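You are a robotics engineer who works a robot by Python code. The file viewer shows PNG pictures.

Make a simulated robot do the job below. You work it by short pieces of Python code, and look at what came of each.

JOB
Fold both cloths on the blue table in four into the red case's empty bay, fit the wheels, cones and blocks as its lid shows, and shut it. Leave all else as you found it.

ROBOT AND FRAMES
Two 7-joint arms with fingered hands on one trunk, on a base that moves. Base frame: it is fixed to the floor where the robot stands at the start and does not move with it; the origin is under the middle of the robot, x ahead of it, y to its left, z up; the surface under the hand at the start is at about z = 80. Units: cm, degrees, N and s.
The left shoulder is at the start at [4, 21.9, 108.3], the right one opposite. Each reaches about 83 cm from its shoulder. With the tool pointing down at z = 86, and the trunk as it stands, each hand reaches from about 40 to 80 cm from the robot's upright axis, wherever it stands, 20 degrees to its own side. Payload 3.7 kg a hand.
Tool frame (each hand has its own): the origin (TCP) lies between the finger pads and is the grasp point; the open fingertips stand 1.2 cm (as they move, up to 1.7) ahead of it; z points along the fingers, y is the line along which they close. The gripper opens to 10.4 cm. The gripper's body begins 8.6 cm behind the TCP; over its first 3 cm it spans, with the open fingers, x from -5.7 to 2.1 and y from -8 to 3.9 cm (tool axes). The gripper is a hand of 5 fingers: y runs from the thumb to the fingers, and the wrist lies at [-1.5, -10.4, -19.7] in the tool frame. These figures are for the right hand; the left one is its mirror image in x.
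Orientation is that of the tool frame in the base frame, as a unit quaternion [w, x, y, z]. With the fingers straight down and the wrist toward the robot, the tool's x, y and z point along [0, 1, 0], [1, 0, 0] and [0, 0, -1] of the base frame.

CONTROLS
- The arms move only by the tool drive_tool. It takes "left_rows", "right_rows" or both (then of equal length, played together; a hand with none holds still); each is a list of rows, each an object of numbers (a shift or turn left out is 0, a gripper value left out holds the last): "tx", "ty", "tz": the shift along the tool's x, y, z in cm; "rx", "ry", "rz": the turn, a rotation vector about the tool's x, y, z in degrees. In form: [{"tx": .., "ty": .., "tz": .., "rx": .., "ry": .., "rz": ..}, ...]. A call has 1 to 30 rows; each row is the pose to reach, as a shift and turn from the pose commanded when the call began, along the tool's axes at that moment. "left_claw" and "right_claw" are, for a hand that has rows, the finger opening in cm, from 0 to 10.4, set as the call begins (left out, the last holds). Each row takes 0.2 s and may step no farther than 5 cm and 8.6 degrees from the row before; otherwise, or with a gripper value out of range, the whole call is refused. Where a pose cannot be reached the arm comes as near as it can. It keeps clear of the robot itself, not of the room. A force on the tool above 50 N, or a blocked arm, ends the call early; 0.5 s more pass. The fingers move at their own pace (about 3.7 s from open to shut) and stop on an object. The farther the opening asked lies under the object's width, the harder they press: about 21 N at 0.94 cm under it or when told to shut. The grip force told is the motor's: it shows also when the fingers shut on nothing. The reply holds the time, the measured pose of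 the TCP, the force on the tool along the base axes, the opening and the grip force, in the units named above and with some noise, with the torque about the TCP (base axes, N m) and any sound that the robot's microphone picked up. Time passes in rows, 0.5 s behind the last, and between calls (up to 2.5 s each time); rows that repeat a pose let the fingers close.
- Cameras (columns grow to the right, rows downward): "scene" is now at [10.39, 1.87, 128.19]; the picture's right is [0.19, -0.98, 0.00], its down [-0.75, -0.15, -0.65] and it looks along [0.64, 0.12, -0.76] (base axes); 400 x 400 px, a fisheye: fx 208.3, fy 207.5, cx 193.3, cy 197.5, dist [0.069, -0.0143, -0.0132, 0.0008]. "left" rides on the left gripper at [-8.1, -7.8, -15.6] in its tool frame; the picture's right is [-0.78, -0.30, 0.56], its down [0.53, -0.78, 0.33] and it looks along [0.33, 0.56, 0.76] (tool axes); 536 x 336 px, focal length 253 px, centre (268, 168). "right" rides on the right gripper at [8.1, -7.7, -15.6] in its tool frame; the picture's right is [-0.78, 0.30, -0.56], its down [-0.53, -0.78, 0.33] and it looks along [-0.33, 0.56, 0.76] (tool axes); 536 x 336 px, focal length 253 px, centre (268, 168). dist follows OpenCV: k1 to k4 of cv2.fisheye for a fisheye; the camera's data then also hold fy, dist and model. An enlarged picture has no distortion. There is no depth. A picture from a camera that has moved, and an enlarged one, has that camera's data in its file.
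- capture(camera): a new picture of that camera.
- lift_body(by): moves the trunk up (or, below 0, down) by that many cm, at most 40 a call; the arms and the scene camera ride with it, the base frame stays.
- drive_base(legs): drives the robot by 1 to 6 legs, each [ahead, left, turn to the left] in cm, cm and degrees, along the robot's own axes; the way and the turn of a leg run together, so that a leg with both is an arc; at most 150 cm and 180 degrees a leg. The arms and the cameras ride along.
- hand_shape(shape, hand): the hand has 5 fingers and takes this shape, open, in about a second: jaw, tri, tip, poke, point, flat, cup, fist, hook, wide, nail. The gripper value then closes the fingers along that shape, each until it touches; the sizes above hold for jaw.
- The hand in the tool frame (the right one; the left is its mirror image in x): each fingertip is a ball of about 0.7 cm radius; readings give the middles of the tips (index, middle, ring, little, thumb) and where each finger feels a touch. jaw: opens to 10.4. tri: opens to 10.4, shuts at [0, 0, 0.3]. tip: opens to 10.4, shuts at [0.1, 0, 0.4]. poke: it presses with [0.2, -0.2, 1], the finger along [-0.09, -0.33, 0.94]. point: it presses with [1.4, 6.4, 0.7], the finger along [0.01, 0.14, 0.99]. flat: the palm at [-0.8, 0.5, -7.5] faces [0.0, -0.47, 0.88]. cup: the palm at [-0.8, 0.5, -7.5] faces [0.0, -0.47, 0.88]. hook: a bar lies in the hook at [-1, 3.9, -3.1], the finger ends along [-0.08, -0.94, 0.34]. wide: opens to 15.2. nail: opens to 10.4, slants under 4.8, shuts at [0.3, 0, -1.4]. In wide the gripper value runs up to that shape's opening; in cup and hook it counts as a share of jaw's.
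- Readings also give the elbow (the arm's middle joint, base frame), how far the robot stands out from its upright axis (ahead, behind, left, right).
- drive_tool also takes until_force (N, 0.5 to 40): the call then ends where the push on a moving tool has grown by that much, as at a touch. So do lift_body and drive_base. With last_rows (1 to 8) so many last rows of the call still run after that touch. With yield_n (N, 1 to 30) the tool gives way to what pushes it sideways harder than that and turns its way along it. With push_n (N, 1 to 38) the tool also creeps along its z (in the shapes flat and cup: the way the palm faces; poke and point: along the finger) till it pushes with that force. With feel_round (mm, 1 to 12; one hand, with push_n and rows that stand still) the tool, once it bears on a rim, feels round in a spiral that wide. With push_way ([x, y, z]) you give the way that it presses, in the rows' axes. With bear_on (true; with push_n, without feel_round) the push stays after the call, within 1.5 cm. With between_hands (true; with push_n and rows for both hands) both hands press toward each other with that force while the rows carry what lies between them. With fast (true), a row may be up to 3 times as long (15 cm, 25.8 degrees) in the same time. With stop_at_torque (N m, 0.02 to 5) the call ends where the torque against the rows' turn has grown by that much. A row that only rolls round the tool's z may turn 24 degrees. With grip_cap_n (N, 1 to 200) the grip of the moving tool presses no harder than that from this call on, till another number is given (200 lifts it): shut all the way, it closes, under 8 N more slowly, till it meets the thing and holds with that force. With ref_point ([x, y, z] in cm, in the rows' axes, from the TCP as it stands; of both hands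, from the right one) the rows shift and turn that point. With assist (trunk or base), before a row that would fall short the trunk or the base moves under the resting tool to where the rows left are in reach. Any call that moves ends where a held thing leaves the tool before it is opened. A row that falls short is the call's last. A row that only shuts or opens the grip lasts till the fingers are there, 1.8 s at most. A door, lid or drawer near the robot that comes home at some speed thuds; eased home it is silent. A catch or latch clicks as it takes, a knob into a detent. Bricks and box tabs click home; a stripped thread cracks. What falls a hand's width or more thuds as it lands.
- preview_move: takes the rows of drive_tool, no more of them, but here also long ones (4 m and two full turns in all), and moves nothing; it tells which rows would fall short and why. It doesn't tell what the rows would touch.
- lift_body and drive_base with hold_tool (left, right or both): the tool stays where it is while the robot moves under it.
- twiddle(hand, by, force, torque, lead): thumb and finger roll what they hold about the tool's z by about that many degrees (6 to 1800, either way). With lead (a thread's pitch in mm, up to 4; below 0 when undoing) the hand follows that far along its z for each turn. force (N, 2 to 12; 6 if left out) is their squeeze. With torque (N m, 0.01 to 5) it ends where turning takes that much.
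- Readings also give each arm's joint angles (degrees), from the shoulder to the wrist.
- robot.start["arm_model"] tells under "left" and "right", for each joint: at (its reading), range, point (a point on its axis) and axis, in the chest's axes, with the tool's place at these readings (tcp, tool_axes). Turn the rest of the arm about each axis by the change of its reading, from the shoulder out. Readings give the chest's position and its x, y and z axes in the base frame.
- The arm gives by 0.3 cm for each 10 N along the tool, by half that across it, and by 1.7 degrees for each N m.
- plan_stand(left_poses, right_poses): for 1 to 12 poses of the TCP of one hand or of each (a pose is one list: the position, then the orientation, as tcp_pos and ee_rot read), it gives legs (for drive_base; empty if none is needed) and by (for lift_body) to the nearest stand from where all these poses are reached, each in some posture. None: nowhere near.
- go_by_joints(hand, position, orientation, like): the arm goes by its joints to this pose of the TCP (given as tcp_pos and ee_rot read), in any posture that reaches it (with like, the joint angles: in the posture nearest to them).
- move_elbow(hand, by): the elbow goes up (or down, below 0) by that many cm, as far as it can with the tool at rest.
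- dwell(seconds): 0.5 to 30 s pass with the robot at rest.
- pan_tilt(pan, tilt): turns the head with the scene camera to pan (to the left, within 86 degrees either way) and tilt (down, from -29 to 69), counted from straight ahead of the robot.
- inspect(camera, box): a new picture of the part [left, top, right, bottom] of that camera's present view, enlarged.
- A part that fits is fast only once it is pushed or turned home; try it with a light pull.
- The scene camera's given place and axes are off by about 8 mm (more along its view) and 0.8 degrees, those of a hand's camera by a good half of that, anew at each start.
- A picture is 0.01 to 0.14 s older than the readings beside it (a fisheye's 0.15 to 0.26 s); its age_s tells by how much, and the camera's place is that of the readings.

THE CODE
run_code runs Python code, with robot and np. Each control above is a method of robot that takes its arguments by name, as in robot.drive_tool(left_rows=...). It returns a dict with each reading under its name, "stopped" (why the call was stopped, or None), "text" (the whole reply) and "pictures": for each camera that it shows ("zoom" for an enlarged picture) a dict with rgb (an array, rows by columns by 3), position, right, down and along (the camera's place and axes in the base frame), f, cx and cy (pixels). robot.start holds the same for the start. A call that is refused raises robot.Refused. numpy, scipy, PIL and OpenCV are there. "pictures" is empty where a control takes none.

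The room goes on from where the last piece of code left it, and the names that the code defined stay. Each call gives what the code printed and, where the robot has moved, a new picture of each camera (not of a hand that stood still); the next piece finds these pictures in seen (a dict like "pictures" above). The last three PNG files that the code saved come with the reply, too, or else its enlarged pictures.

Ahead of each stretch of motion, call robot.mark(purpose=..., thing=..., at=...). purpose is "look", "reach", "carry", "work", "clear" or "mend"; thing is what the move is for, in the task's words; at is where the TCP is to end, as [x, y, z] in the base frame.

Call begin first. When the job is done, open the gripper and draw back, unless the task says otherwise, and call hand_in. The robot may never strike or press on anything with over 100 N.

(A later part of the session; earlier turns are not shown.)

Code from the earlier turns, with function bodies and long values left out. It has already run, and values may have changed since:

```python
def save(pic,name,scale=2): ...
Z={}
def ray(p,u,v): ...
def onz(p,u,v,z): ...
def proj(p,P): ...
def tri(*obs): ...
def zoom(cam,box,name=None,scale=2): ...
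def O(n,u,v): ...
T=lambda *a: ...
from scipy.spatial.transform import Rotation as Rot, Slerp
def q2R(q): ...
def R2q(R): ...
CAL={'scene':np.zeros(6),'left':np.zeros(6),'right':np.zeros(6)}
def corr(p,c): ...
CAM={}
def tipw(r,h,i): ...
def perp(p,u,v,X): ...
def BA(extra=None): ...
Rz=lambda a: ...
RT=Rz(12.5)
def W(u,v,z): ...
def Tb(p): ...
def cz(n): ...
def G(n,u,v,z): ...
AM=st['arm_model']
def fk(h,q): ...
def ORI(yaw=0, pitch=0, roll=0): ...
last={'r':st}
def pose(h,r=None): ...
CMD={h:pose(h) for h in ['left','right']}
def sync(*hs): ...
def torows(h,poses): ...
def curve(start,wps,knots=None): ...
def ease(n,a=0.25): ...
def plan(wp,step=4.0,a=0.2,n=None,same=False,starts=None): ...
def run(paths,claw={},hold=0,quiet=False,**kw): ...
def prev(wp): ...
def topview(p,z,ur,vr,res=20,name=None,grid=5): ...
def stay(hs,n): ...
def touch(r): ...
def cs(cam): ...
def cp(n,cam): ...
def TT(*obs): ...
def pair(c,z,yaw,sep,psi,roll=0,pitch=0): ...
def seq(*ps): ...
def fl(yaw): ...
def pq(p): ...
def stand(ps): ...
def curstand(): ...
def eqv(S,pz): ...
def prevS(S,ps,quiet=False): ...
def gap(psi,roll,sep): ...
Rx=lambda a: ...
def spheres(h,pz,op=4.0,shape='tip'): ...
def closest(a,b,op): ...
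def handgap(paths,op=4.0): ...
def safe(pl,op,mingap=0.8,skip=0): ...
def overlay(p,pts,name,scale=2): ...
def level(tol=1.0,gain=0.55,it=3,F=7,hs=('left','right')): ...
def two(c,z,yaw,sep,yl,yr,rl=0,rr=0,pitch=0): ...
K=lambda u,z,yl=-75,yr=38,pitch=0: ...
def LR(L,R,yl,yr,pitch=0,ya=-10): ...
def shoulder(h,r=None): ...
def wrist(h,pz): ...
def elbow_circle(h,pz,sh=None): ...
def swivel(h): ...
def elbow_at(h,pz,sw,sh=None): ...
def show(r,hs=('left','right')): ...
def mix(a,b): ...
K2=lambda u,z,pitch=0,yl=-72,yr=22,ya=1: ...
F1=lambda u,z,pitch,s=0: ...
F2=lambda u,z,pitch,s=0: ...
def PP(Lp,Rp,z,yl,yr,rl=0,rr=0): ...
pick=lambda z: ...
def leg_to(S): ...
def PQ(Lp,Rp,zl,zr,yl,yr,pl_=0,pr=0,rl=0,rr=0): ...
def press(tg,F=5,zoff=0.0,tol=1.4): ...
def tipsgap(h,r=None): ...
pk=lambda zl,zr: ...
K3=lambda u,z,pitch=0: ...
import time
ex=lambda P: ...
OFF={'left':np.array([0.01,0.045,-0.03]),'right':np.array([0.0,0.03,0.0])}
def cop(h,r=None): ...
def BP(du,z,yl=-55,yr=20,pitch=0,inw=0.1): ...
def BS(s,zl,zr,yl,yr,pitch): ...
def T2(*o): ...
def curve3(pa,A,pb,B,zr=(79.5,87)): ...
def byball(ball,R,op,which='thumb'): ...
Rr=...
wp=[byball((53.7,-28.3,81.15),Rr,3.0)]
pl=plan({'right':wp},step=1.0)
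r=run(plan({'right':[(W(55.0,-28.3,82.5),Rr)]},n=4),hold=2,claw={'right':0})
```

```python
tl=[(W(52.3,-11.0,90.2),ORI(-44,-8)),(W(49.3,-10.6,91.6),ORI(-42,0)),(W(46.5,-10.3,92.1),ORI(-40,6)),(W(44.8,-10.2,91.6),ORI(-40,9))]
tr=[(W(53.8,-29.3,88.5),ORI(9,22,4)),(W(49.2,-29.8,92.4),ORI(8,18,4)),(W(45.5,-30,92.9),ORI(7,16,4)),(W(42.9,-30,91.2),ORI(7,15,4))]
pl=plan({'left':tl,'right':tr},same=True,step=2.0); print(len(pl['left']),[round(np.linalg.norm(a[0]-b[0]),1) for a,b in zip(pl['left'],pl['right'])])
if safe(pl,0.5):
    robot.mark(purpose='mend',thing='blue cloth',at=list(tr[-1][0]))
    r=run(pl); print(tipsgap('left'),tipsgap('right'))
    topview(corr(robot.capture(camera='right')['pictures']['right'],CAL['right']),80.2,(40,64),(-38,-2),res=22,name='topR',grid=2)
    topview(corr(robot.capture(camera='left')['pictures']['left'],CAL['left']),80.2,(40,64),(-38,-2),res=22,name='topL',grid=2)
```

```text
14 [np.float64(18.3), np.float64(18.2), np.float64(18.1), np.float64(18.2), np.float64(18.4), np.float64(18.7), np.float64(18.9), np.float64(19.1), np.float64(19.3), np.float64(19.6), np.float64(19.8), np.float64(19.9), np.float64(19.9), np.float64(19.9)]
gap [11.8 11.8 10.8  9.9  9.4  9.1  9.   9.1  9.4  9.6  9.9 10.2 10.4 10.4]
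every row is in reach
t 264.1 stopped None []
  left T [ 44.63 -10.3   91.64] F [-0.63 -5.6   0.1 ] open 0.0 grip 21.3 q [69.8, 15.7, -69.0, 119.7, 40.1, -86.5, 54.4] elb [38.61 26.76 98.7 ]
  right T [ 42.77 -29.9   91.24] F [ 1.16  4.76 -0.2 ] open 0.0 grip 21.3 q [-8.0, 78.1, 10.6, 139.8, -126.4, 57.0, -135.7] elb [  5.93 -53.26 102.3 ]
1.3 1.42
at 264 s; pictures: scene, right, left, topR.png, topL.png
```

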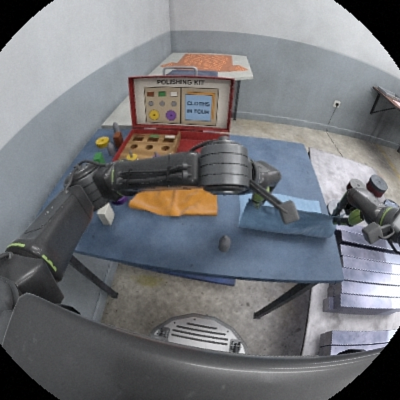

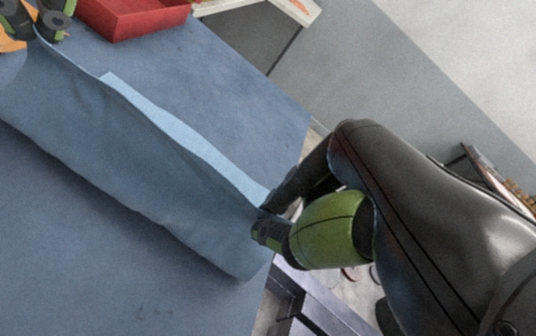

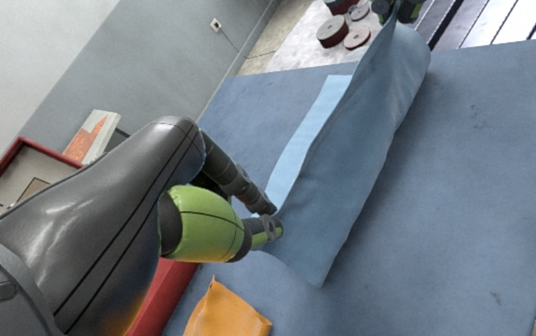

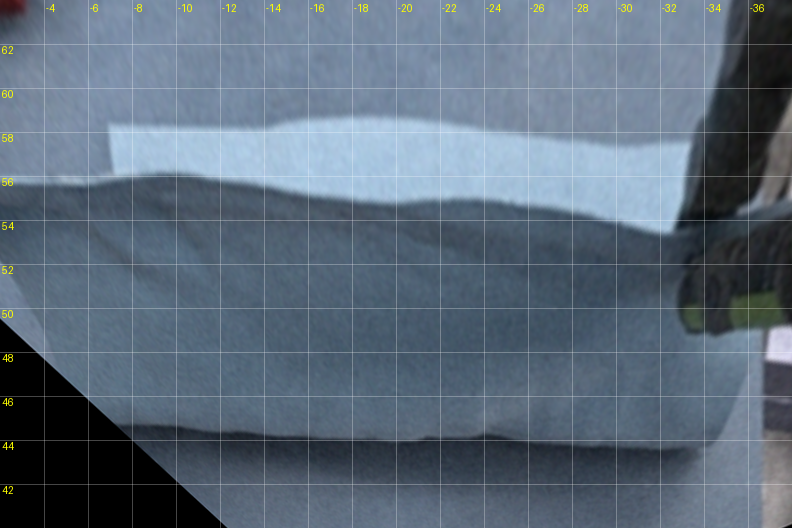

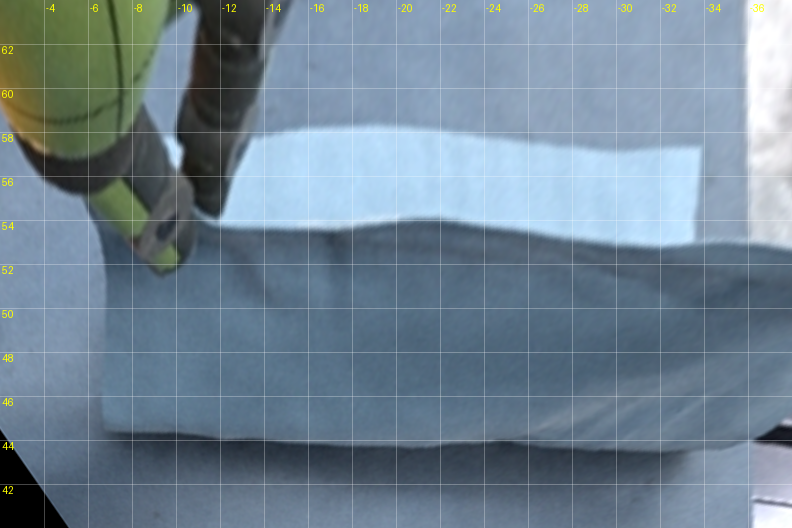

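```python
tl=[(W(48,-10.7,91.3),ORI(-40,4)),(W(52.5,-10.8,88.8),ORI(-40,-2)),(W(55.3,-10.9,85),ORI(-40,-8)),(W(56.0,-10.9,82.2),ORI(-40,-10))]
tr=[(W(46.6,-29.7,91.0),ORI(6,10,3)),(W(51.2,-29.9,88.6),ORI(4,3,2)),(W(54.1,-30.0,84.8),ORI(2,-6,1)),(W(54.8,-30.0,82.0),ORI(0,-10,0))]
pl=plan({'left':tl,'right':tr},same=True,step=1.6); print(len(pl['left']))
if safe(pl,0.5):
    robot.mark(purpose='work',thing='blue cloth',at=list(tr[-1][0]))
    r=run(pl); print(tipsgap('left'),tipsgap('right'))
    topview(corr(robot.capture(camera='right')['pictures']['right'],CAL['right']),80.2,(40,64),(-38,-2),res=22,name='topR',grid=2)
    topview(corr(robot.capture(camera='left')['pictures']['left'],CAL['left']),80.2,(40,64),(-38,-2),res=22,name='topL',grid=2)
    zoom('scene',(228,160,338,250),'c',2)
```

```text
14
gap [10.2  9.7  8.8  7.9  7.3  6.8  6.3  5.8  5.3  4.8  4.4  4.1  4.   3.9]
every row is in reach
t 267.6 stopped None []
  left T [ 55.98 -10.98  82.2 ] F [ 0.16 -3.42  0.4 ] open 0.0 grip 20.9 q [71.0, 5.5, -71.7, 76.3, 54.4, -76.4, 28.9] elb [39.19 21.12 99.  ]
  right T [ 54.89 -29.97  82.  ] F [0.56 2.54 0.5 ] open 0.0 grip 20.9 q [47.5, 45.8, -39.1, 99.5, -131.0, 86.5, -149.3] elb [ 23.44 -44.93  94.3 ]
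1.48 1.51
at 268 s; pictures: scene, right, left, topR.png, topL.png, c.png
```

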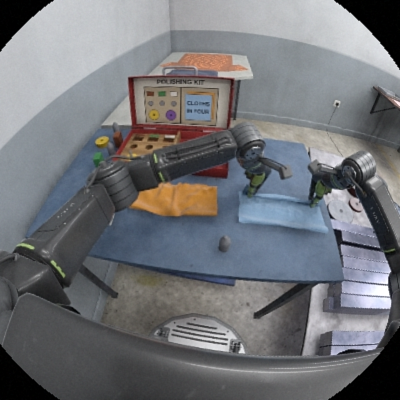

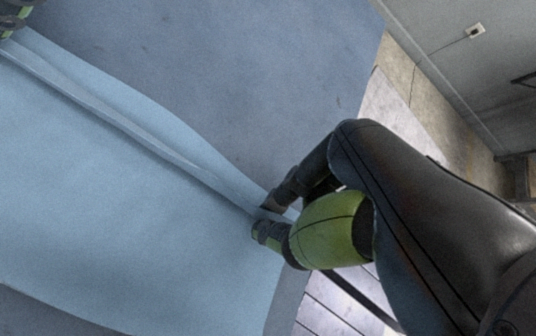

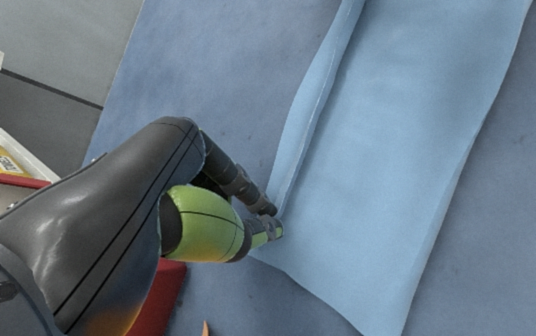

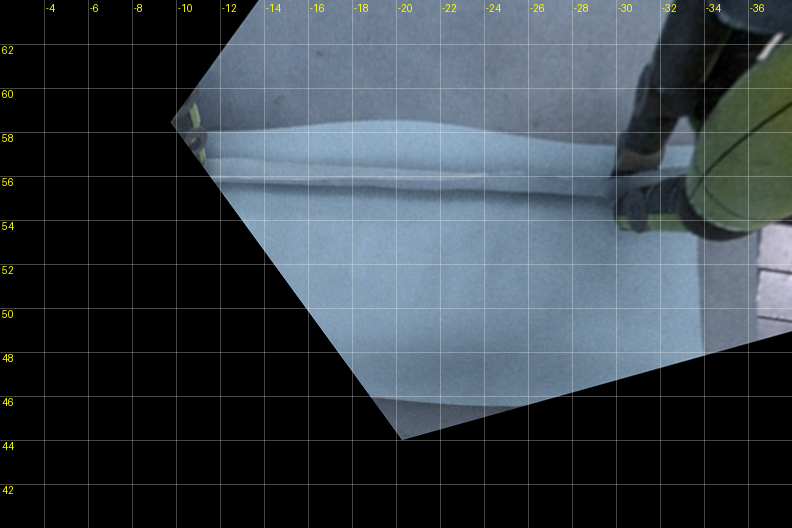

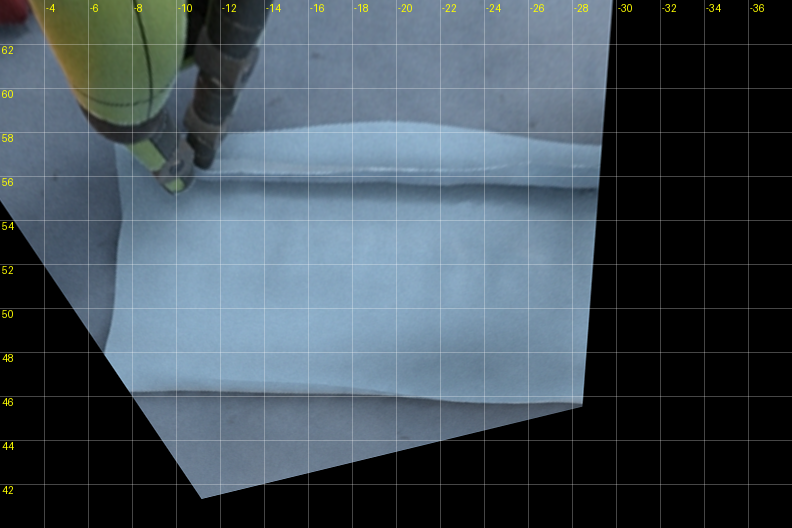

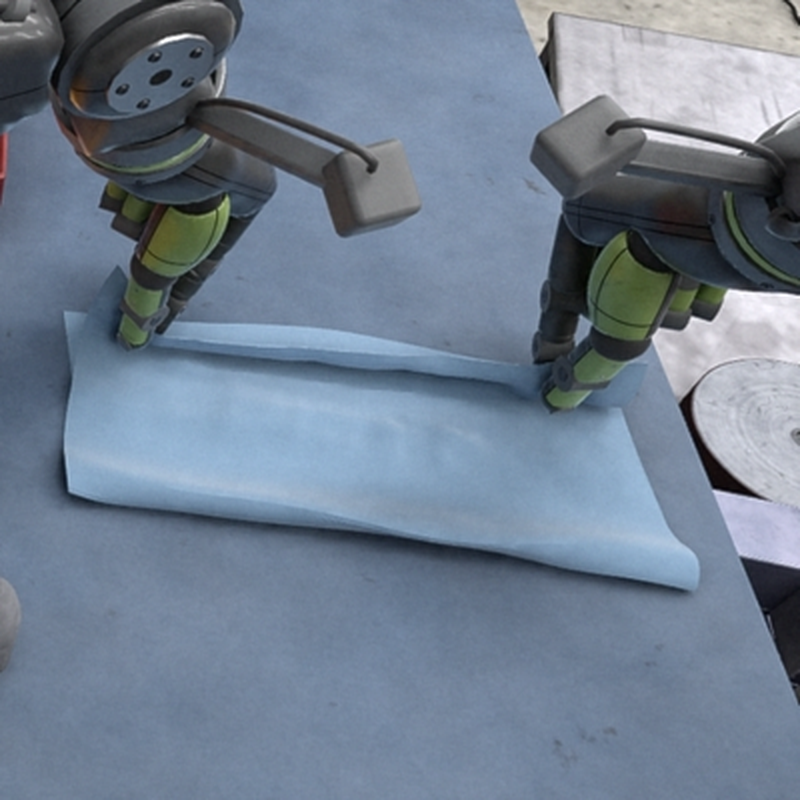

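```python
robot.mark(purpose='clear',thing='blue cloth',at=list(W(59.5,-11,87)))
a={'left':(W(56.2,-11.2,82.0),ORI(-40,-10)),'right':(W(55.0,-29.7,81.8),ORI(0,-10))}
r=run(plan(seq(a),n=2,a=0),quiet=True)
b={'left':(W(59.6,-11.4,82.0),ORI(-40,-6)),'right':(W(58.9,-29.7,81.8),ORI(0,-5))}
c={'left':(W(60.0,-11.6,87.0),ORI(-40,-4)),'right':(W(59.3,-30,87.0),ORI(0,0))}
pl=plan(seq(b,c),same=True,step=1.3); pl={h:[CMD[h]]*2+pl[h] for h in pl}
if safe(pl,2.5):
    r=run(pl,claw={'left':2.2,'right':2.2})
    topview(corr(robot.capture(camera='right')['pictures']['right'],CAL['right']),80.2,(40,64),(-38,-2),res=22,name='topR',grid=2)
    zoom('scene',(228,160,338,250),'c',2); topview(cz('c'),80.4,(40,64),(-38,-2),res=28,name='topS',grid=2)
```

```text
gap [3.4 3.4 3.4 3.4 3.5 3.7 3.8 3.9 3.9 3.9 3.9 4.  4.  4.  4. ]
every row is in reach
t 273.9 stopped None []
  left T [ 60.04 -11.61  87.  ] F [0.41 0.01 0.3 ] open 2.35 grip 0.2 q [74.7, 4.6, -67.7, 71.8, 54.5, -73.6, 24.8] elb [ 39.71  20.71 101.  ]
  right T [ 59.35 -30.04  87.  ] F [ 0.25 -0.26  0.3 ] open 2.12 grip 0.1 q [51.6, 43.6, -36.6, 97.9, -134.9, 83.2, -151.1] elb [ 25.04 -44.15  95.1 ]
at 274 s; pictures: scene, right, left, topR.png, c.png, topS.png
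```

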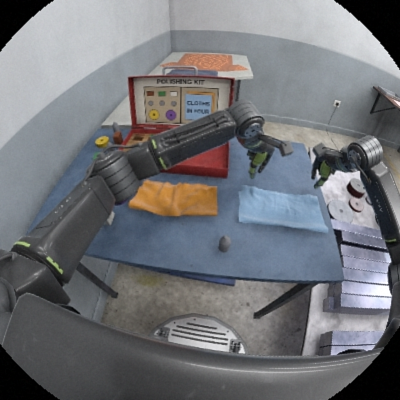

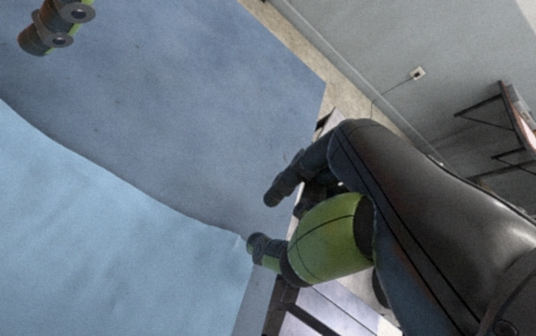

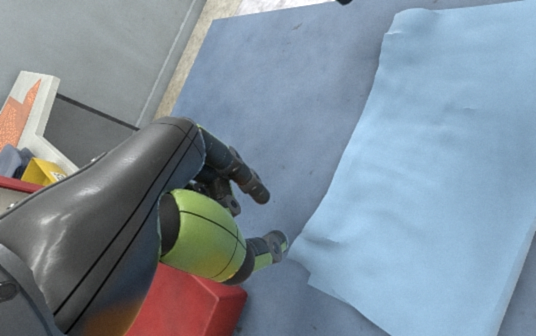

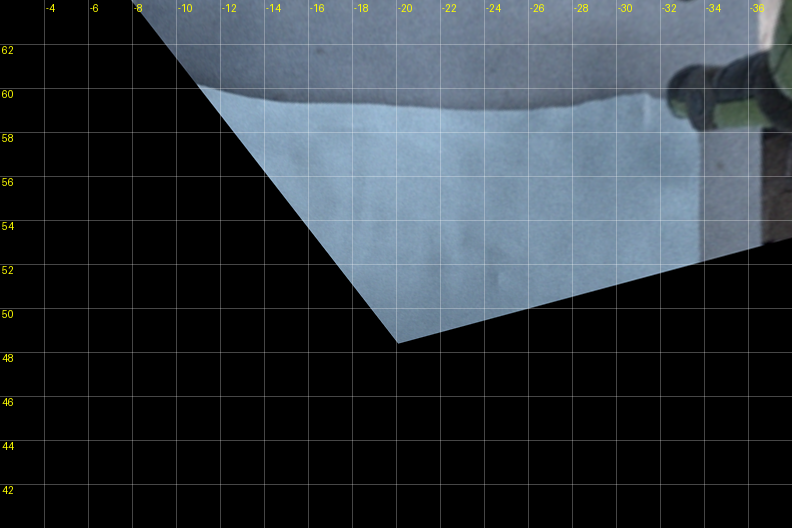

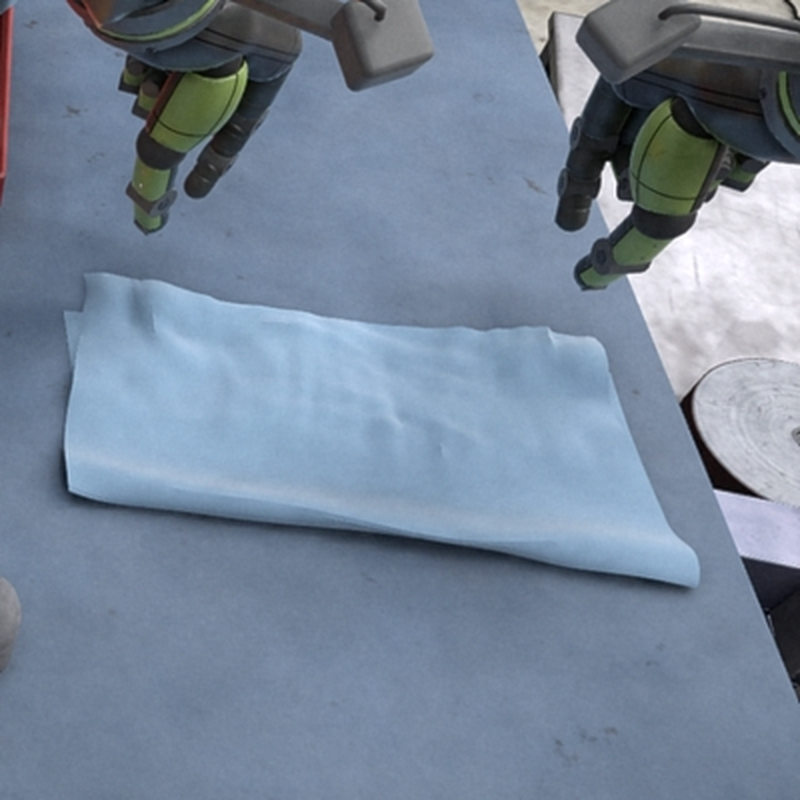

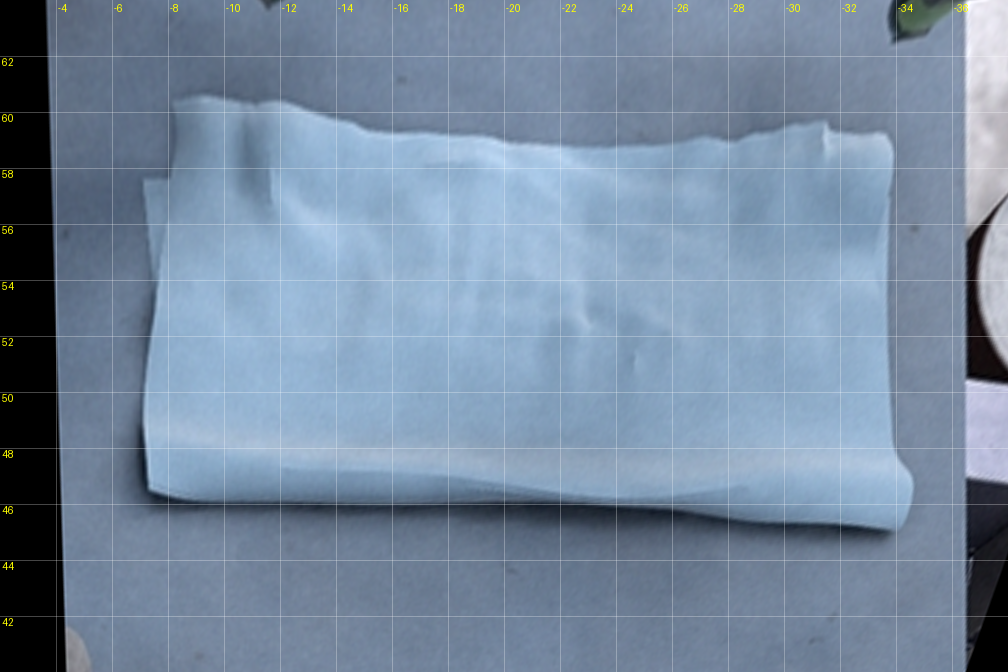

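```python
for h in ['left','right']: print(h,AM[h]['range'],AM[h]['at'])
print(last['r']['text'][-700:])
for h in ['left','right']: print(h,Tb(shoulder(h)))
topview(cs('scene'),80.4,(40,66),(-6,32),res=26,name='topS',grid=2)
```

```text
left [[-66.0, 170.0], [-23.0, 147.0], [-147.0, 147.0], [2.0, 144.0], [-164.0, 164.0], [-115.0, 115.0], [-172.0, 172.0]] [7.09, 73.86, 25.63, 122.33, 75.75, -93.19, 24.21]
right [[-66.0, 170.0], [-23.0, 147.0], [-147.0, 147.0], [2.0, 144.0], [-164.0, 164.0], [-115.0, 115.0], [-172.0, 172.0]] [112.69, 16.88, -84.55, 108.95, -102.05, 95.41, -88.88]
_opening: 2.12
right_finger_force: 0.1
right_shape: tip
right_fingertips: [[0.0, 1.85, 0.44], [-0.82, -0.37, -4.8], [-2.57, -0.7, -5.61], [-3.7, -0.77, -6.2], [-0.02, -1.95, 0.2]]
right_joint angles: [51.6, 43.6, -36.6, 97.9, -134.9, 83.2, -151.1]
right_elbow: [34.0, -37.68, 95.1]
left joints allow a turn about the tool's z of: [60.0, -80.0]
right joints allow a turn about the tool's z of: [150.0, -20.0]
trunk travel left (down, up): [-32.4, 14.7]
robot x, y, heading: [3.83, 0.68, 9.4]
stands out: [63.0, 39.0, 30.0, 51.0]
chest position: [3.96, 0.63, 108.57]
chest axes: [[0.9866, 0.1633, -0.0026], [-0.1633, 0.9866, 0.0015], [0.0028, -0.0011, 1.0]]
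head pan, tilt: [11.2, 49.5]
stops so far: 1
left [  9.06  21.23 108.69]
right [  6.69 -22.54 108.55]
at 274 s; pictures: topS.png
```

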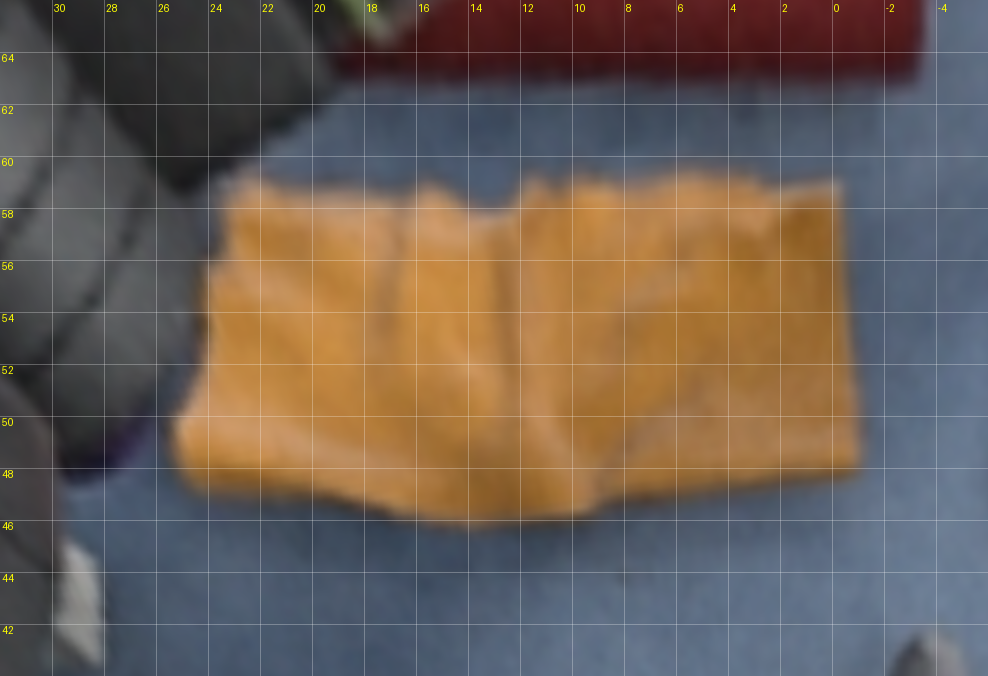

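```python
LIM=np.array(AM['left']['range'])
def rod(a,t):
    K=np.array([[0,-a[2],a[1]],[a[2],0,-a[0]],[-a[1],a[0],0]]); return np.eye(3)+np.sin(t)*K+(1-np.cos(t))*K@K
MA={h:(np.array([np.array(a)/np.linalg.norm(a) for a in AM[h]['axis']]),np.array(AM[h]['point'],float),np.array(AM[h]['at'],float),np.array(AM[h]['tcp'],float),np.array(AM[h]['tool_axes'],float).T) for h in ['left','right']}
def fkj(h,q):
    A,Pp,q0,tc,Ra=MA[h]; R=np.eye(3); t=np.zeros(3); pts=[];ax=[]
    for i in range(7):
        pts.append(R@Pp[i]+t); ax.append(R@A[i]); Ri=rod(A[i],np.radians(q[i]-q0[i])); t=t+R@(Pp[i]-Ri@Pp[i]); R=R@Ri
    p=R@tc+t; pts=np.array(pts); ax=np.array(ax)
    return p,R@Ra,pts,np.vstack([np.cross(ax,p-pts).T,ax.T*20])
def chest(S): return W(S[0],S[1],S[3] if len(S)>3 else 108.6),RT@Rz(S[2])
def ik(h,pz,q,S,it=40,null=None):
    c,Rc=chest(S); pt=Rc.T@(pz[0]-c); Rt=Rc.T@pz[1]; q=np.array(q,float)
    for k in range(it):
        p,R,pts,J=fkj(h,q); e=np.r_[pt-p,20*Rot.from_matrix(Rt@R.T).as_rotvec()]
        if np.linalg.norm(e)<0.02: return q,True,Tb(c+Rc@pts[3]),J
        dq=np.degrees(J.T@np.linalg.solve(J@J.T+0.5*np.eye(6),e)); q+=dq*min(1,20/np.abs(dq).max())
    return q,False,None,J
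def wrapq(q): return (np.array(q)+180)%360-180
def flipw(q): q=np.array(q,float); q[4]+=180;q[5]*=-1;q[6]+=180; return wrapq(q)
def marg(q): return float(np.min(np.minimum(q-LIM[:,0],LIM[:,1]-q)))
def family(h,pz,S,seed=None,stepd=5):
    seed=seed if seed is not None else [40,40,-20,90,0,-60,0]
    q,ok,el,J=ik(h,pz,seed,S,200)
    if not ok: return []
    out=[]; 
    for sg in (1,-1):
        qq=q.copy(); JJ=J; n0=None
        for k in range(60):
            n=np.linalg.svd(JJ)[2][-1]; n=n*(np.sign(n@n0) if n0 is not None else sg); n0=n
            qq,ok,el,JJ=ik(h,pz,qq+n*stepd*1.5,S)
            if not ok: break
            w=wrapq(qq)
            for x in (w,flipw(w)): out.append((marg(x),x,el))
    return out
def best(h,pz,S,cond=lambda el:True,branch=None):
    f=[x for x in family(h,pz,S) if cond(x[2]) and (branch is None or np.sign(x[1][5])==branch)]
    if not f: return None
    m=max(f,key=lambda x:x[0]); return round(m[0]),m[1].round(0).astype(int).tolist(),m[2].round(0).tolist()
def elok(S,h):
    def c(el):
        l=Rz(-S[2])@(el-[S[0],S[1],0]); side=l[1]*(1 if h=='left' else -1)
        return el[1]<52 and (el[2]>91.5 or el[0]<24) and (side>17 or l[0]>26)
    return c
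S=curstand()
for h in ['left','right']: print(np.round(ik(h,pose(h),last['r'][h+'_joint angles'],S)[0],1))
for S in [curstand(),(10,4,-3),(16,4,-3)]:
    print('stand',np.round(S,1))
    for nm,ps in [('orange -90',pair((52,12.5),81.2,-90,7.5,31,8)),('orange +90',pair((52,12.5),81.2,90,7.5,31,8)),('blue -90',pair((52.3,-20),81.2,-90,7.5,31,8)),('blue +90',pair((52.3,-20),81.2,90,7.5,31,8)),('bay',pair((77,6.5),83,0,7.5,31,8))]:
        for h in ['left','right']: print('  ',nm,h,[best(h,ps[h],S,elok(S,h),b) for b in (-1,1)])
```

```text
[ 74.5   4.6 -67.6  71.3  54.7 -73.3  24.4]
[  51.6   43.2  -36.9   97.5 -135.2   83.1 -151.1]
stand [  3.9  -0.2  -3.1 108.6]
   orange -90 left [(28, [88, 26, -104, 53, 135, -87, -94], [39.0, 32.0, 107.0]), (31, [92, 24, -115, 53, -37, 84, 82], [39.0, 31.0, 109.0])]
   orange -90 right [(0, [76, -23, -91, 65, 48, -114, 141], [35.0, -10.0, 102.0]), (0, [76, -23, -91, 65, -132, 114, -39], [35.0, -10.0, 102.0])]
   orange +90 left [(16, [96, 28, -114, 118, 62, -99, 156], [38.0, 33.0, 111.0]), (23, [104, 25, -122, 118, -113, 92, -20], [38.0, 31.0, 115.0])]
   orange +90 right [None, None]
   blue -90 left [None, None]
   blue -90 right [(23, [101, 31, -120, 117, 60, -91, 149], [33.0, -39.0, 113.0]), (24, [101, 31, -120, 117, -120, 91, -31], [33.0, -39.0, 113.0])]
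   blue +90 left [(-8, [76, -31, -90, 47, 46, -111, 138], [33.0, 2.0, 102.0]), (-8, [76, -31, -90, 47, -134, 111, -42], [33.0, 2.0, 102.0])]
   blue +90 right [(21, [89, 17, -114, 36, 142, -94, -108], [37.0, -32.0, 107.0]), (23, [92, 16, -124, 36, -29, 92, 70], [37.0, -31.0, 108.0])]
   bay left [None, None]
   bay right [None, None]
stand [10  4 -3]
   orange -90 left [(36, [84, 32, -96, 75, 126, -79, -79], [44.0, 39.0, 106.0]), (40, [90, 31, -106, 75, -47, 75, 98], [44.0, 39.0, 108.0])]
   orange -90 right [(6, [91, -17, -106, 88, 73, -107, 163], [43.0, -9.0, 109.0]), (6, [91, -17, -106, 88, -107, 107, -17], [43.0, -9.0, 109.0])]
   orange +90 left [(4, [89, 21, -107, 124, 64, -111, 168], [46.0, 33.0, 108.0]), (20, [105, 14, -122, 124, -106, 94, -6], [46.0, 30.0, 116.0])]
   orange +90 right [(17, [80, -6, -88, 45, 119, -82, -75], [44.0, -15.0, 103.0]), (17, [80, -6, -88, 45, -61, 82, 105], [44.0, -15.0, 103.0])]
   blue -90 left [None, None]
   blue -90 right [(12, [112, 36, -134, 132, 58, -86, 158], [37.0, -37.0, 117.0]), (12, [112, 36, -134, 132, -122, 86, -22], [37.0, -37.0, 117.0])]
   blue +90 left [(-18, [76, -41, -94, 43, 52, -112, 144], [36.0, 2.0, 103.0]), (-18, [76, -41, -94, 43, -128, 112, -36], [36.0, 2.0, 103.0])]
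   blue +90 right [(28, [91, 36, -110, 65, 135, -87, -100], [39.0, -37.0, 109.0]), (30, [94, 35, -115, 65, -41, 85, 78], [39.0, -36.0, 110.0])]
   bay left [(46, [84, 23, -91, 55, 93, -46, 5], [45.0, 34.0, 106.0]), (8, [57, 0, -8, 55, -153, 79, 164], [43.0, 24.0, 93.0])]
   bay right [(26, [84, 3, -91, 37, 96, -47, -1], [44.0, -20.0, 105.0]), (7, [98, -4, -140, 37, -24, 34, 164], [44.0, -17.0, 111.0])]
stand [16  4 -3]
   orange -90 left [(41, [82, 39, -93, 93, 121, -74, -69], [48.0, 43.0, 105.0]), (44, [89, 38, -103, 93, -53, 69, 107], [48.0, 42.0, 108.0])]
   orange -90 right [(-2, [88, -19, -104, 97, 74, -113, 174], [49.0, -8.0, 107.0]), (3, [92, -20, -106, 97, -102, 109, -5], [49.0, -7.0, 109.0])]
   orange +90 left [(4, [132, -15, -140, 133, 90, -58, -168], [44.0, 15.0, 128.0]), (11, [100, 12, -117, 133, -105, 102, 6], [52.0, 29.0, 113.0])]
   orange +90 right [(26, [80, 3, -91, 69, 118, -73, -62], [50.0, -20.0, 103.0]), (26, [80, 3, -91, 69, -62, 73, 118], [50.0, -20.0, 103.0])]
   blue -90 left [(3, [80, -20, -89, 36, 117, -75, -65], [49.0, 11.0, 103.0]), (3, [80, -20, -89, 36, -63, 75, 115], [49.0, 11.0, 103.0])]
   blue -90 right [(0, [114, 34, -139, 144, 56, -88, 171], [43.0, -36.0, 118.0]), (0, [120, 27, -146, 144, -122, 81, -4], [44.0, -33.0, 122.0])]
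   blue +90 left [(-17, [77, -40, -97, 55, 59, -117, 156], [42.0, 2.0, 103.0]), (-17, [77, -40, -97, 55, -121, 117, -24], [42.0, 2.0, 103.0])]
   blue +90 right [(33, [91, 47, -106, 85, 130, -82, -92], [41.0, -41.0, 108.0]), (35, [94, 46, -111, 85, -47, 80, 87], [41.0, -41.0, 109.0])]
   bay left [(56, [81, 33, -88, 78, 78, -48, 22], [49.0, 40.0, 105.0]), (15, [94, 31, -109, 78, -89, 37, -157], [50.0, 39.0, 110.0])]
   bay right [(39, [84, 16, -92, 66, 81, -47, 22], [49.0, -27.0, 105.0]), (15, [90, 15, -102, 66, -91, 41, -157], [49.0, -26.0, 108.0])]
at 274 s; pictures: none, as the robot has not moved
```

```python
t0=time.time()
def score(ps,S,br={'left':-1,'right':1}):
    o=[]
    for h in ['left','right']:
        if h not in ps: continue
        c,Rc=chest(S); sh=c+Rc@np.array(AM[h]['point'][1]); d=np.linalg.norm(wrist(h,ps[h])-sh)
        if d>59.5: o.append(-99); continue
        b=best(h,ps[h],S,elok(S,h),br[h]); o.append(b[0] if b else -99)
    return o
PS={'o-':pair((52,12.5),81.2,-90,7.5,31,8),'o+':pair((52,11.5),81.2,90,7.5,31,8),'b-':pair((52.3,-20),81.2,-90,7.5,31,8),'bay':pair((77,6.5),83,0,7.5,31,8)}
res={}
for u in (11,16):
    for v in (-8,-2,4,10):
        for hd in (-25,-12,0,12):
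            S=(u,v,hd); res[S]={k:score(p,S) for k,p in PS.items()}; print(S,res[S])
print(time.time()-t0)
```

```text
(11, -8, -25) {'o-': [37, -99], 'o+': [-9, -99], 'b-': [48, 20], 'bay': [59, -99]}
(11, -8, -12) {'o-': [35, -99], 'o+': [0, -99], 'b-': [38, 25], 'bay': [65, -99]}
(11, -8, 0) {'o-': [31, -13], 'o+': [9, -99], 'b-': [18, 17], 'bay': [53, -99]}
(11, -8, 12) {'o-': [27, 0], 'o+': [18, 23], 'b-': [-99, 8], 'bay': [-99, 22]}
(11, -2, -25) {'o-': [40, -99], 'o+': [-4, -99], 'b-': [48, 27], 'bay': [57, -99]}
(11, -2, -12) {'o-': [37, -12], 'o+': [0, -99], 'b-': [26, 20], 'bay': [65, -99]}
(11, -2, 0) {'o-': [34, -1], 'o+': [7, 14], 'b-': [-99, 11], 'bay': [49, 2]}
(11, -2, 12) {'o-': [29, 9], 'o+': [13, 35], 'b-': [-99, 2], 'bay': [-99, 20]}
(11, 4, -25) {'o-': [42, -11], 'o+': [4, -99], 'b-': [36, 28], 'bay': [57, -99]}
(11, 4, -12) {'o-': [40, -1], 'o+': [0, -99], 'b-': [-99, 17], 'bay': [63, -99]}
(11, 4, 0) {'o-': [36, 8], 'o+': [3, 26], 'b-': [-99, 7], 'bay': [42, 5]}
(11, 4, 12) {'o-': [31, 16], 'o+': [10, 45], 'b-': [-99, -2], 'bay': [-99, 16]}
(11, 10, -25) {'o-': [45, -1], 'o+': [7, -99], 'b-': [21, 27], 'bay': [59, -99]}
(11, 10, -12) {'o-': [42, 7], 'o+': [-3, 16], 'b-': [-99, 16], 'bay': [56, -99]}
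(11, 10, 0) {'o-': [38, 16], 'o+': [2, 36], 'b-': [-99, 7], 'bay': [34, 9]}
(11, 10, 12) {'o-': [23, 22], 'o+': [9, 46], 'b-': [-99, -2], 'bay': [-99, 8]}
(16, -8, -25) {'o-': [34, -99], 'o+': [-17, -99], 'b-': [48, 19], 'bay': [46, -99]}
(16, -8, -12) {'o-': [38, -99], 'o+': [-8, -99], 'b-': [42, 17], 'bay': [56, -99]}
(16, -8, 0) {'o-': [36, -13], 'o+': [0, 9], 'b-': [24, 9], 'bay': [64, 23]}
(16, -8, 12) {'o-': [33, -2], 'o+': [9, 28], 'b-': [6, 1], 'bay': [44, 39]}
(16, -2, -25) {'o-': [31, -99], 'o+': [-11, -99], 'b-': [50, 20], 'bay': [44, -99]}
(16, -2, -12) {'o-': [41, -12], 'o+': [-2, 2], 'b-': [31, 11], 'bay': [55, 4]}
(16, -2, 0) {'o-': [38, -3], 'o+': [4, 21], 'b-': [12, 2], 'bay': [58, 23]}
(16, -2, 12) {'o-': [35, 6], 'o+': [6, 39], 'b-': [-99, -6], 'bay': [38, 37]}
(16, 4, -25) {'o-': [31, -11], 'o+': [-2, -99], 'b-': [39, 17], 'bay': [43, -99]}
(16, 4, -12) {'o-': [42, -2], 'o+': [7, 14], 'b-': [19, 7], 'bay': [56, 4]}
(16, 4, 0) {'o-': [41, 5], 'o+': [1, 32], 'b-': [-99, -2], 'bay': [51, 19]}
(16, 4, 12) {'o-': [36, 13], 'o+': [3, 47], 'b-': [-99, -10], 'bay': [31, 32]}
(16, 10, -25) {'o-': [33, -2], 'o+': [8, 4], 'b-': [27, 16], 'bay': [46, -99]}
(16, 10, -12) {'o-': [45, 5], 'o+': [7, 24], 'b-': [-99, 6], 'bay': [59, 9]}
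(16, 10, 0) {'o-': [42, 12], 'o+': [-3, 42], 'b-': [-99, -3], 'bay': [43, 11]}
(16, 10, 12) {'o-': [31, 19], 'o+': [1, 48], 'b-': [-99, -11], 'bay': [23, 23]}
12.407084465026855
at 274 s; pictures: none, as the robot has not moved
```

```python
SA=np.array([16,7.5,4,108.6])
pre=pair((51.7,12.4),90.5,-90,7.6,31,8)
preE={h:eqv(SA,pre[h]) for h in pre}
print({h:Tb(preE[h][0]).round(1) for h in pre}, closest(pre['left'],pre['right'],3.6)[:3])
for sep in (7.0,7.3,7.6):
    for psi,ro in ((28,8),(31,8),(31,10),(28,11),(25,13)):
        p_=pair((51.7,12.4),90.5,-90,sep,psi,ro); print(sep,psi,ro,closest(p_['left'],p_['right'],3.6)[:3],closest(p_['left'],p_['right'],0.5)[:3])
mid={'left':(W(53,-1,91),ORI(-80,0,-5)),'right':(W(45,-17,91),ORI(-25,0,5))}
pl=plan(seq(mid,preE),same=True); print(len(pl['left']),safe(pl,3.6))
def carry(c0,y0,cv=6.4,sep=7.3):
    return [pair(c0,88,y0,sep,31,8),pair(c0,95.5,y0,sep,31,8),pair((54,(c0[1]+cv)/2),96,y0/2,sep,31,8),pair((57,cv),95,0,sep,31,8),pair((66,cv),91,0,sep,31,8),pair((73,cv),86.5,0,sep,31,8),pair((77,cv),83.2,0,sep,31,8)]
prevS(SA,[{h:(RT@np.array([0,0,0])+eq[0],eq[1]) for h,eq in pre.items()},pair((51.7,12.4),81.2,-90,7.6,31,8)]+carry((51.7,12.4),-90))
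```

```text
{'left': array([43.7, -0.2, 90.5]), 'right': array([36.1,  0.8, 90.5])} (np.float64(1.56), np.int64(0), np.int64(0))
7.0 28 8 (np.float64(-0.12), np.int64(0), np.int64(0)) (np.float64(-0.12), np.int64(0), np.int64(0))
7.0 31 8 (np.float64(0.96), np.int64(0), np.int64(0)) (np.float64(0.96), np.int64(0), np.int64(0))
7.0 31 10 (np.float64(1.39), np.int64(4), np.int64(4)) (np.float64(2.02), np.int64(0), np.int64(0))
7.0 28 11 (np.float64(1.52), np.int64(0), np.int64(0)) (np.float64(1.52), np.int64(0), np.int64(0))
7.0 25 13 (np.float64(1.62), np.int64(0), np.int64(0)) (np.float64(1.62), np.int64(0), np.int64(0))
7.3 28 8 (np.float64(0.18), np.int64(0), np.int64(0)) (np.float64(0.18), np.int64(0), np.int64(0))
7.3 31 8 (np.float64(1.26), np.int64(0), np.int64(0)) (np.float64(1.26), np.int64(0), np.int64(0))
7.3 31 10 (np.float64(1.69), np.int64(4), np.int64(4)) (np.float64(2.32), np.int64(0), np.int64(0))
7.3 28 11 (np.float64(1.82), np.int64(0), np.int64(0)) (np.float64(1.82), np.int64(0), np.int64(0))
7.3 25 13 (np.float64(1.92), np.int64(0), np.int64(0)) (np.float64(1.92), np.int64(0), np.int64(0))
7.6 28 8 (np.float64(0.48), np.int64(0), np.int64(0)) (np.float64(0.48), np.int64(0), np.int64(0))
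7.6 31 8 (np.float64(1.56), np.int64(0), np.int64(0)) (np.float64(1.56), np.int64(0), np.int64(0))
7.6 31 10 (np.float64(1.99), np.int64(4), np.int64(4)) (np.float64(2.62), np.int64(0), np.int64(0))
7.6 28 11 (np.float64(2.12), np.int64(0), np.int64(0)) (np.float64(2.12), np.int64(0), np.int64(0))
7.6 25 13 (np.float64(2.22), np.int64(0), np.int64(0)) (np.float64(2.22), np.int64(0), np.int64(0))
gap [4.3 5.1 6.5 8.  9.2 9.8 9.6 8.2 6.8 5.4 3.9 2.5 1.7 1.6 1.6]
every row is in reach
15 True
[ 16.    7.5   4.  108.6] every row is in reach
at 274 s; pictures: scene
```

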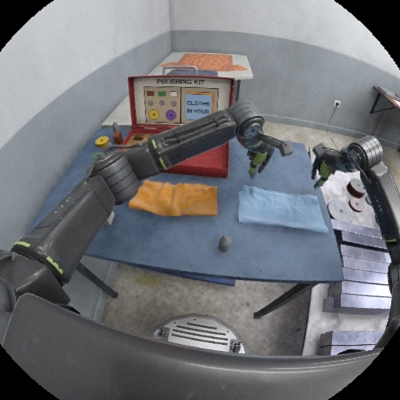

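```python
PSI,ROL=29,11
pre=pair((51.7,12.4),90.5,-90,7.6,PSI,ROL); preE={h:eqv(SA,pre[h]) for h in pre}
pl=plan(seq(mid,preE),same=True)
if safe(pl,3.6):
    robot.mark(purpose='reach',thing='orange cloth',at=list(W(55.3,12.4,81.2)))
    r=run(pl,claw={'left':3.6,'right':3.6})
    c0=curstand(); 
    for h in ['left','right']:
        e=Rz(SA[2]-c0[2])@(Tb(r[h+'_elbow'])-[c0[0],c0[1],0])+[SA[0],SA[1],0]; print(h,'elbow after drive',e.round(1))
    print(leg_to(SA))
```

```text
gap [4.3 5.3 6.8 8.4 9.4 9.8 9.1 7.7 6.2 4.7 3.4 2.6 2.4 2.3]
every row is in reach
t 277.7 stopped None []
  left T [43.66 -0.25 90.43] F [ 0.62 -0.44  0.2 ] open 3.54 grip 0.1 q [71.1, 18.1, -59.5, 84.9, 106.4, -100.3, -50.9] elb [38.72 28.19 99.69]
  right T [36.01  0.68 90.43] F [ 0.47 -0.21  0.5 ] open 3.42 grip 0.0 q [105.8, -6.5, -98.3, 113.9, -87.4, 112.4, 5.6] elb [ 37.02 -18.25 116.92]
left elbow after drive [47.1 39.9 99.7]
right elbow after drive [ 51.1  -6.4 116.9]
[11.7, 8.3, 7.1]
at 278 s; pictures: scene, right, left
```

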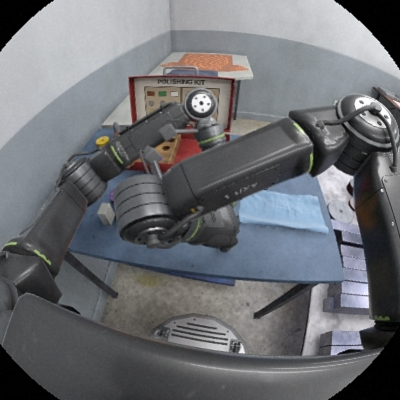

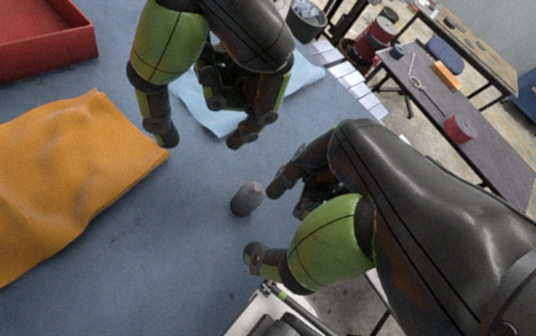

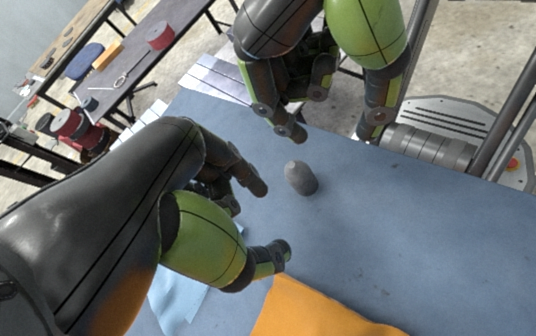

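```python
Z['R2']=seen['right']; Z['L2']=seen['left']; CAM.update(R2='right',L2='left')
robot.mark(purpose='reach',thing='orange cloth',at=list(W(55.5,12.4,90.5)))
r=robot.drive_base(legs=[leg_to(SA)]); last['r']=r; sync(); show(r); print(curstand()); print([l for l in r['text'].split('\n') if 'tcp' not in l and 'finger' not in l][-12:])
for h in ['left','right']:
    p=robot.capture(camera=h)['pictures'][h]; Z['t'+h]=p
    topview(corr(p,CAL[h]),80.4,(40,66),(-6,32),res=24,name='top'+h,grid=2)
```

```text
t 279.5 stopped None []
  left T [55.18 13.63 90.36] F [ 0.21 -0.46  0.2 ] open 3.54 grip 0.0 q [71.0, 18.2, -59.3, 84.6, 106.6, -100.4, -51.0] elb [46.38 41.04 99.71]
  right T [47.6  13.42 90.33] F [0.41 0.01 0.5 ] open 3.42 grip 0.0 q [105.7, -6.4, -98.4, 113.8, -87.6, 112.4, 5.4] elb [ 50.86  -5.33 116.91]
[ 15.64   8.35   4.5  108.65]
['right_moment: [0.01, 0.09, -0.01]', 'right_opening: 3.42', 'right_shape: tip', 'right_joint angles: [105.7, -6.4, -98.4, 113.8, -87.6, 112.4, 5.4]', 'right_elbow: [50.81, 5.8, 116.91]', 'trunk travel left (down, up): [-32.4, 14.7]', 'robot x, y, heading: [13.46, 11.54, 17.0]', 'stands out: [56.0, 39.0, 38.0, 28.0]', 'chest position: [13.56, 11.84, 108.65]', 'chest axes: [[0.9569, 0.2904, -0.003], [-0.2904, 0.9569, -0.0015], [0.0024, 0.0023, 1.0]]', 'head pan, tilt: [11.2, 49.5]', 'stops so far: 1']
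at 280 s; pictures: scene, right, left, topleft.png, topright.png
```

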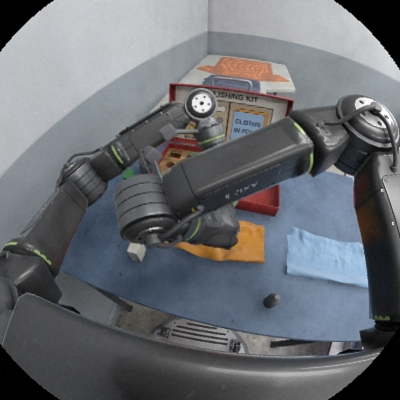

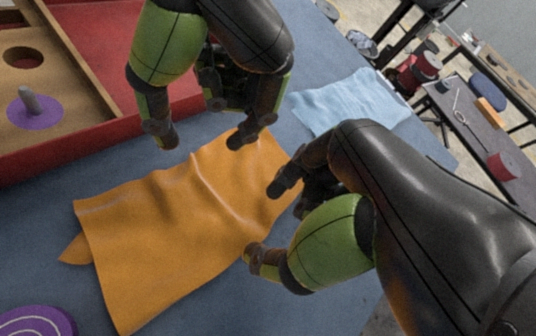

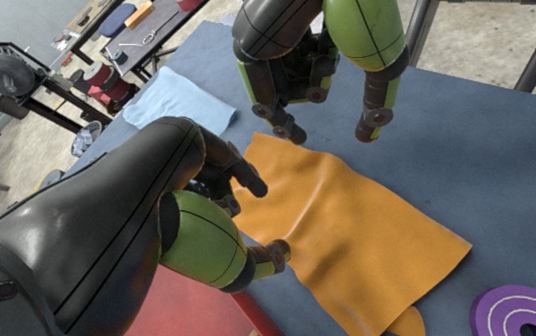

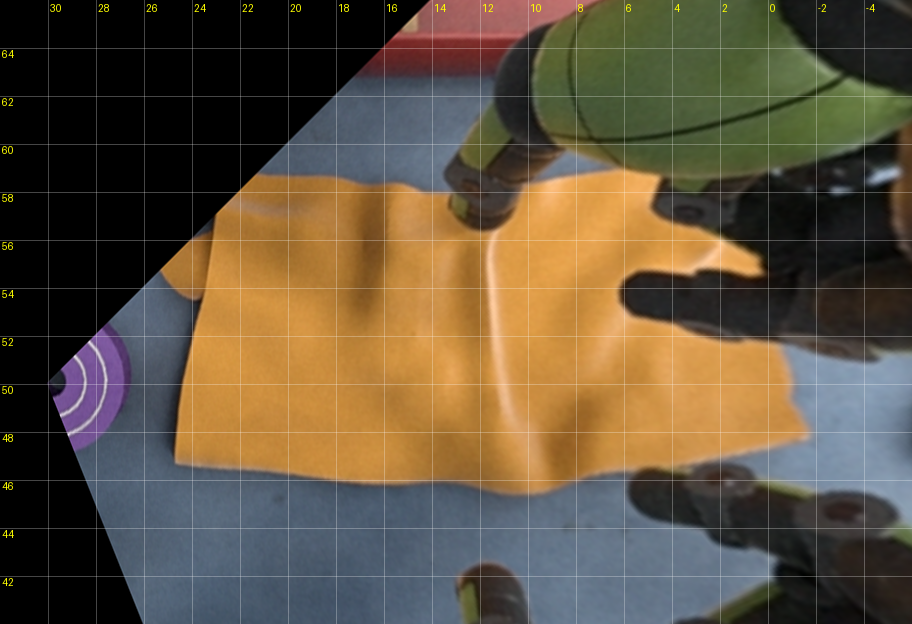

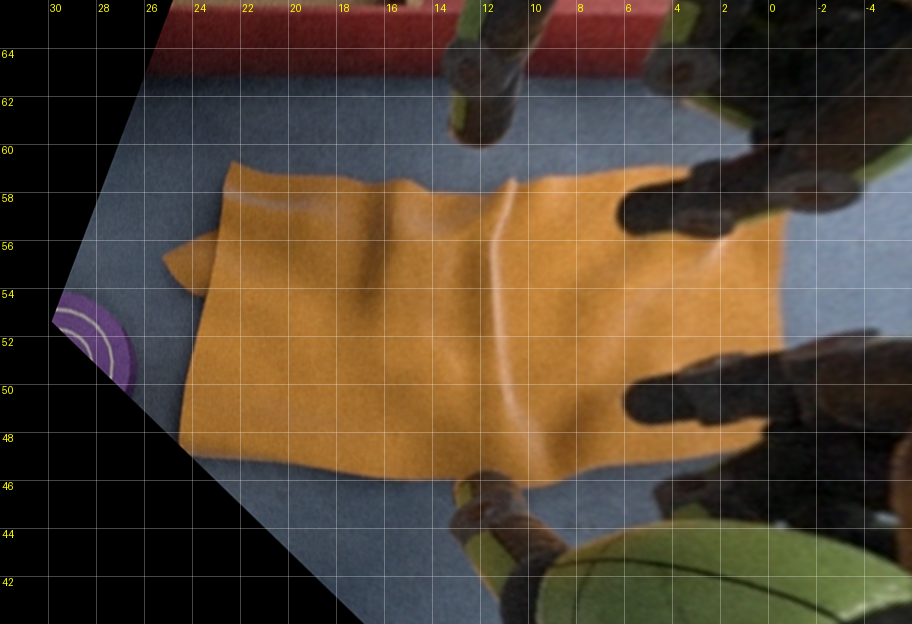

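```python
def PR(c,zl,zr,yaw,sep,pl_=0,pr=0,psi=None,rol=None):
    psi=PSI if psi is None else psi; rol=ROL if rol is None else rol
    f,l=fl(yaw); c=np.array(c,float)
    return PQ(c+l*sep/2,c-l*sep/2,zl,zr,yaw-psi,yaw+psi,pl_,pr,-rol,rol)
c0=(51.3,12.1)
pl=plan(seq(PR(c0,85,85,-90,7.2,-0.6,-0.3),PR(c0,81.7,81.5,-90,7.1,-0.6,-0.3)),same=True,step=2.2)
if safe(pl,4.2):
    robot.mark(purpose='reach',thing='orange cloth',at=list(W(54.85,12.1,81.3)))
    r=run(pl,claw={'left':4.2,'right':4.2})
    for h in OFF: OFF[h]=np.array(r[h+'_moment'])
    print(OFF)
    r=run(stay(['left','right'],4),push_n=8); touch(r); print([cop(h) for h in ['left','right']]); print([tipsgap(h) for h in ['left','right']])
```

```text
gap [1.9 1.8 1.7 1.6 1.6 1.5]
every row is in reach
t 281.3 stopped None []
  left T [54.75 12.03 81.73] F [ 0.62 -0.44  0.3 ] open 4.06 grip 0.0 q [63.5, 16.9, -64.2, 82.7, 99.4, -94.3, -57.2] elb [45.17 40.18 95.6 ]
  right T [47.68 12.09 81.54] F [ 0.47 -0.21  0.5 ] open 4.03 grip 0.2 q [88.6, -4.6, -104.5, 114.0, -103.7, 115.1, 8.0] elb [ 52.18  -6.24 107.41]
{'left': array([ 0.05,  0.07, -0.08]), 'right': array([ 0.02,  0.1 , -0.01])}
t 282.6 stopped None []
  left T [54.67 12.02 81.43] F [-0.15  0.24  8.5 ] open 4.29 grip 0.0 q [63.2, 16.7, -64.3, 82.2, 99.2, -94.2, -57.7] elb [45.16 40.18 95.48]
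  right T [47.76 12.14 81.  ] F [-0.65 -1.08  7.  ] open 4.09 grip 0.0 q [88.2, -4.8, -105.5, 113.2, -104.4, 114.6, 7.8] elb [ 52.1   -6.11 107.1 ]
left_mean force: [1.07, 0.08, 5.51]
left_moment: [0.0, 0.07, -0.12]
right_mean force: [0.13, -0.65, 3.63]
right_moment: [-0.05, 0.04, -0.02]
right_touch: [-, -, -, -, [-0.58, -3.13, 1.17]]
[array([0.43, 0.5 ]), array([-0.06,  1.2 ])]
[5.6, 5.63]
at 283 s; pictures: scene, right, left
```

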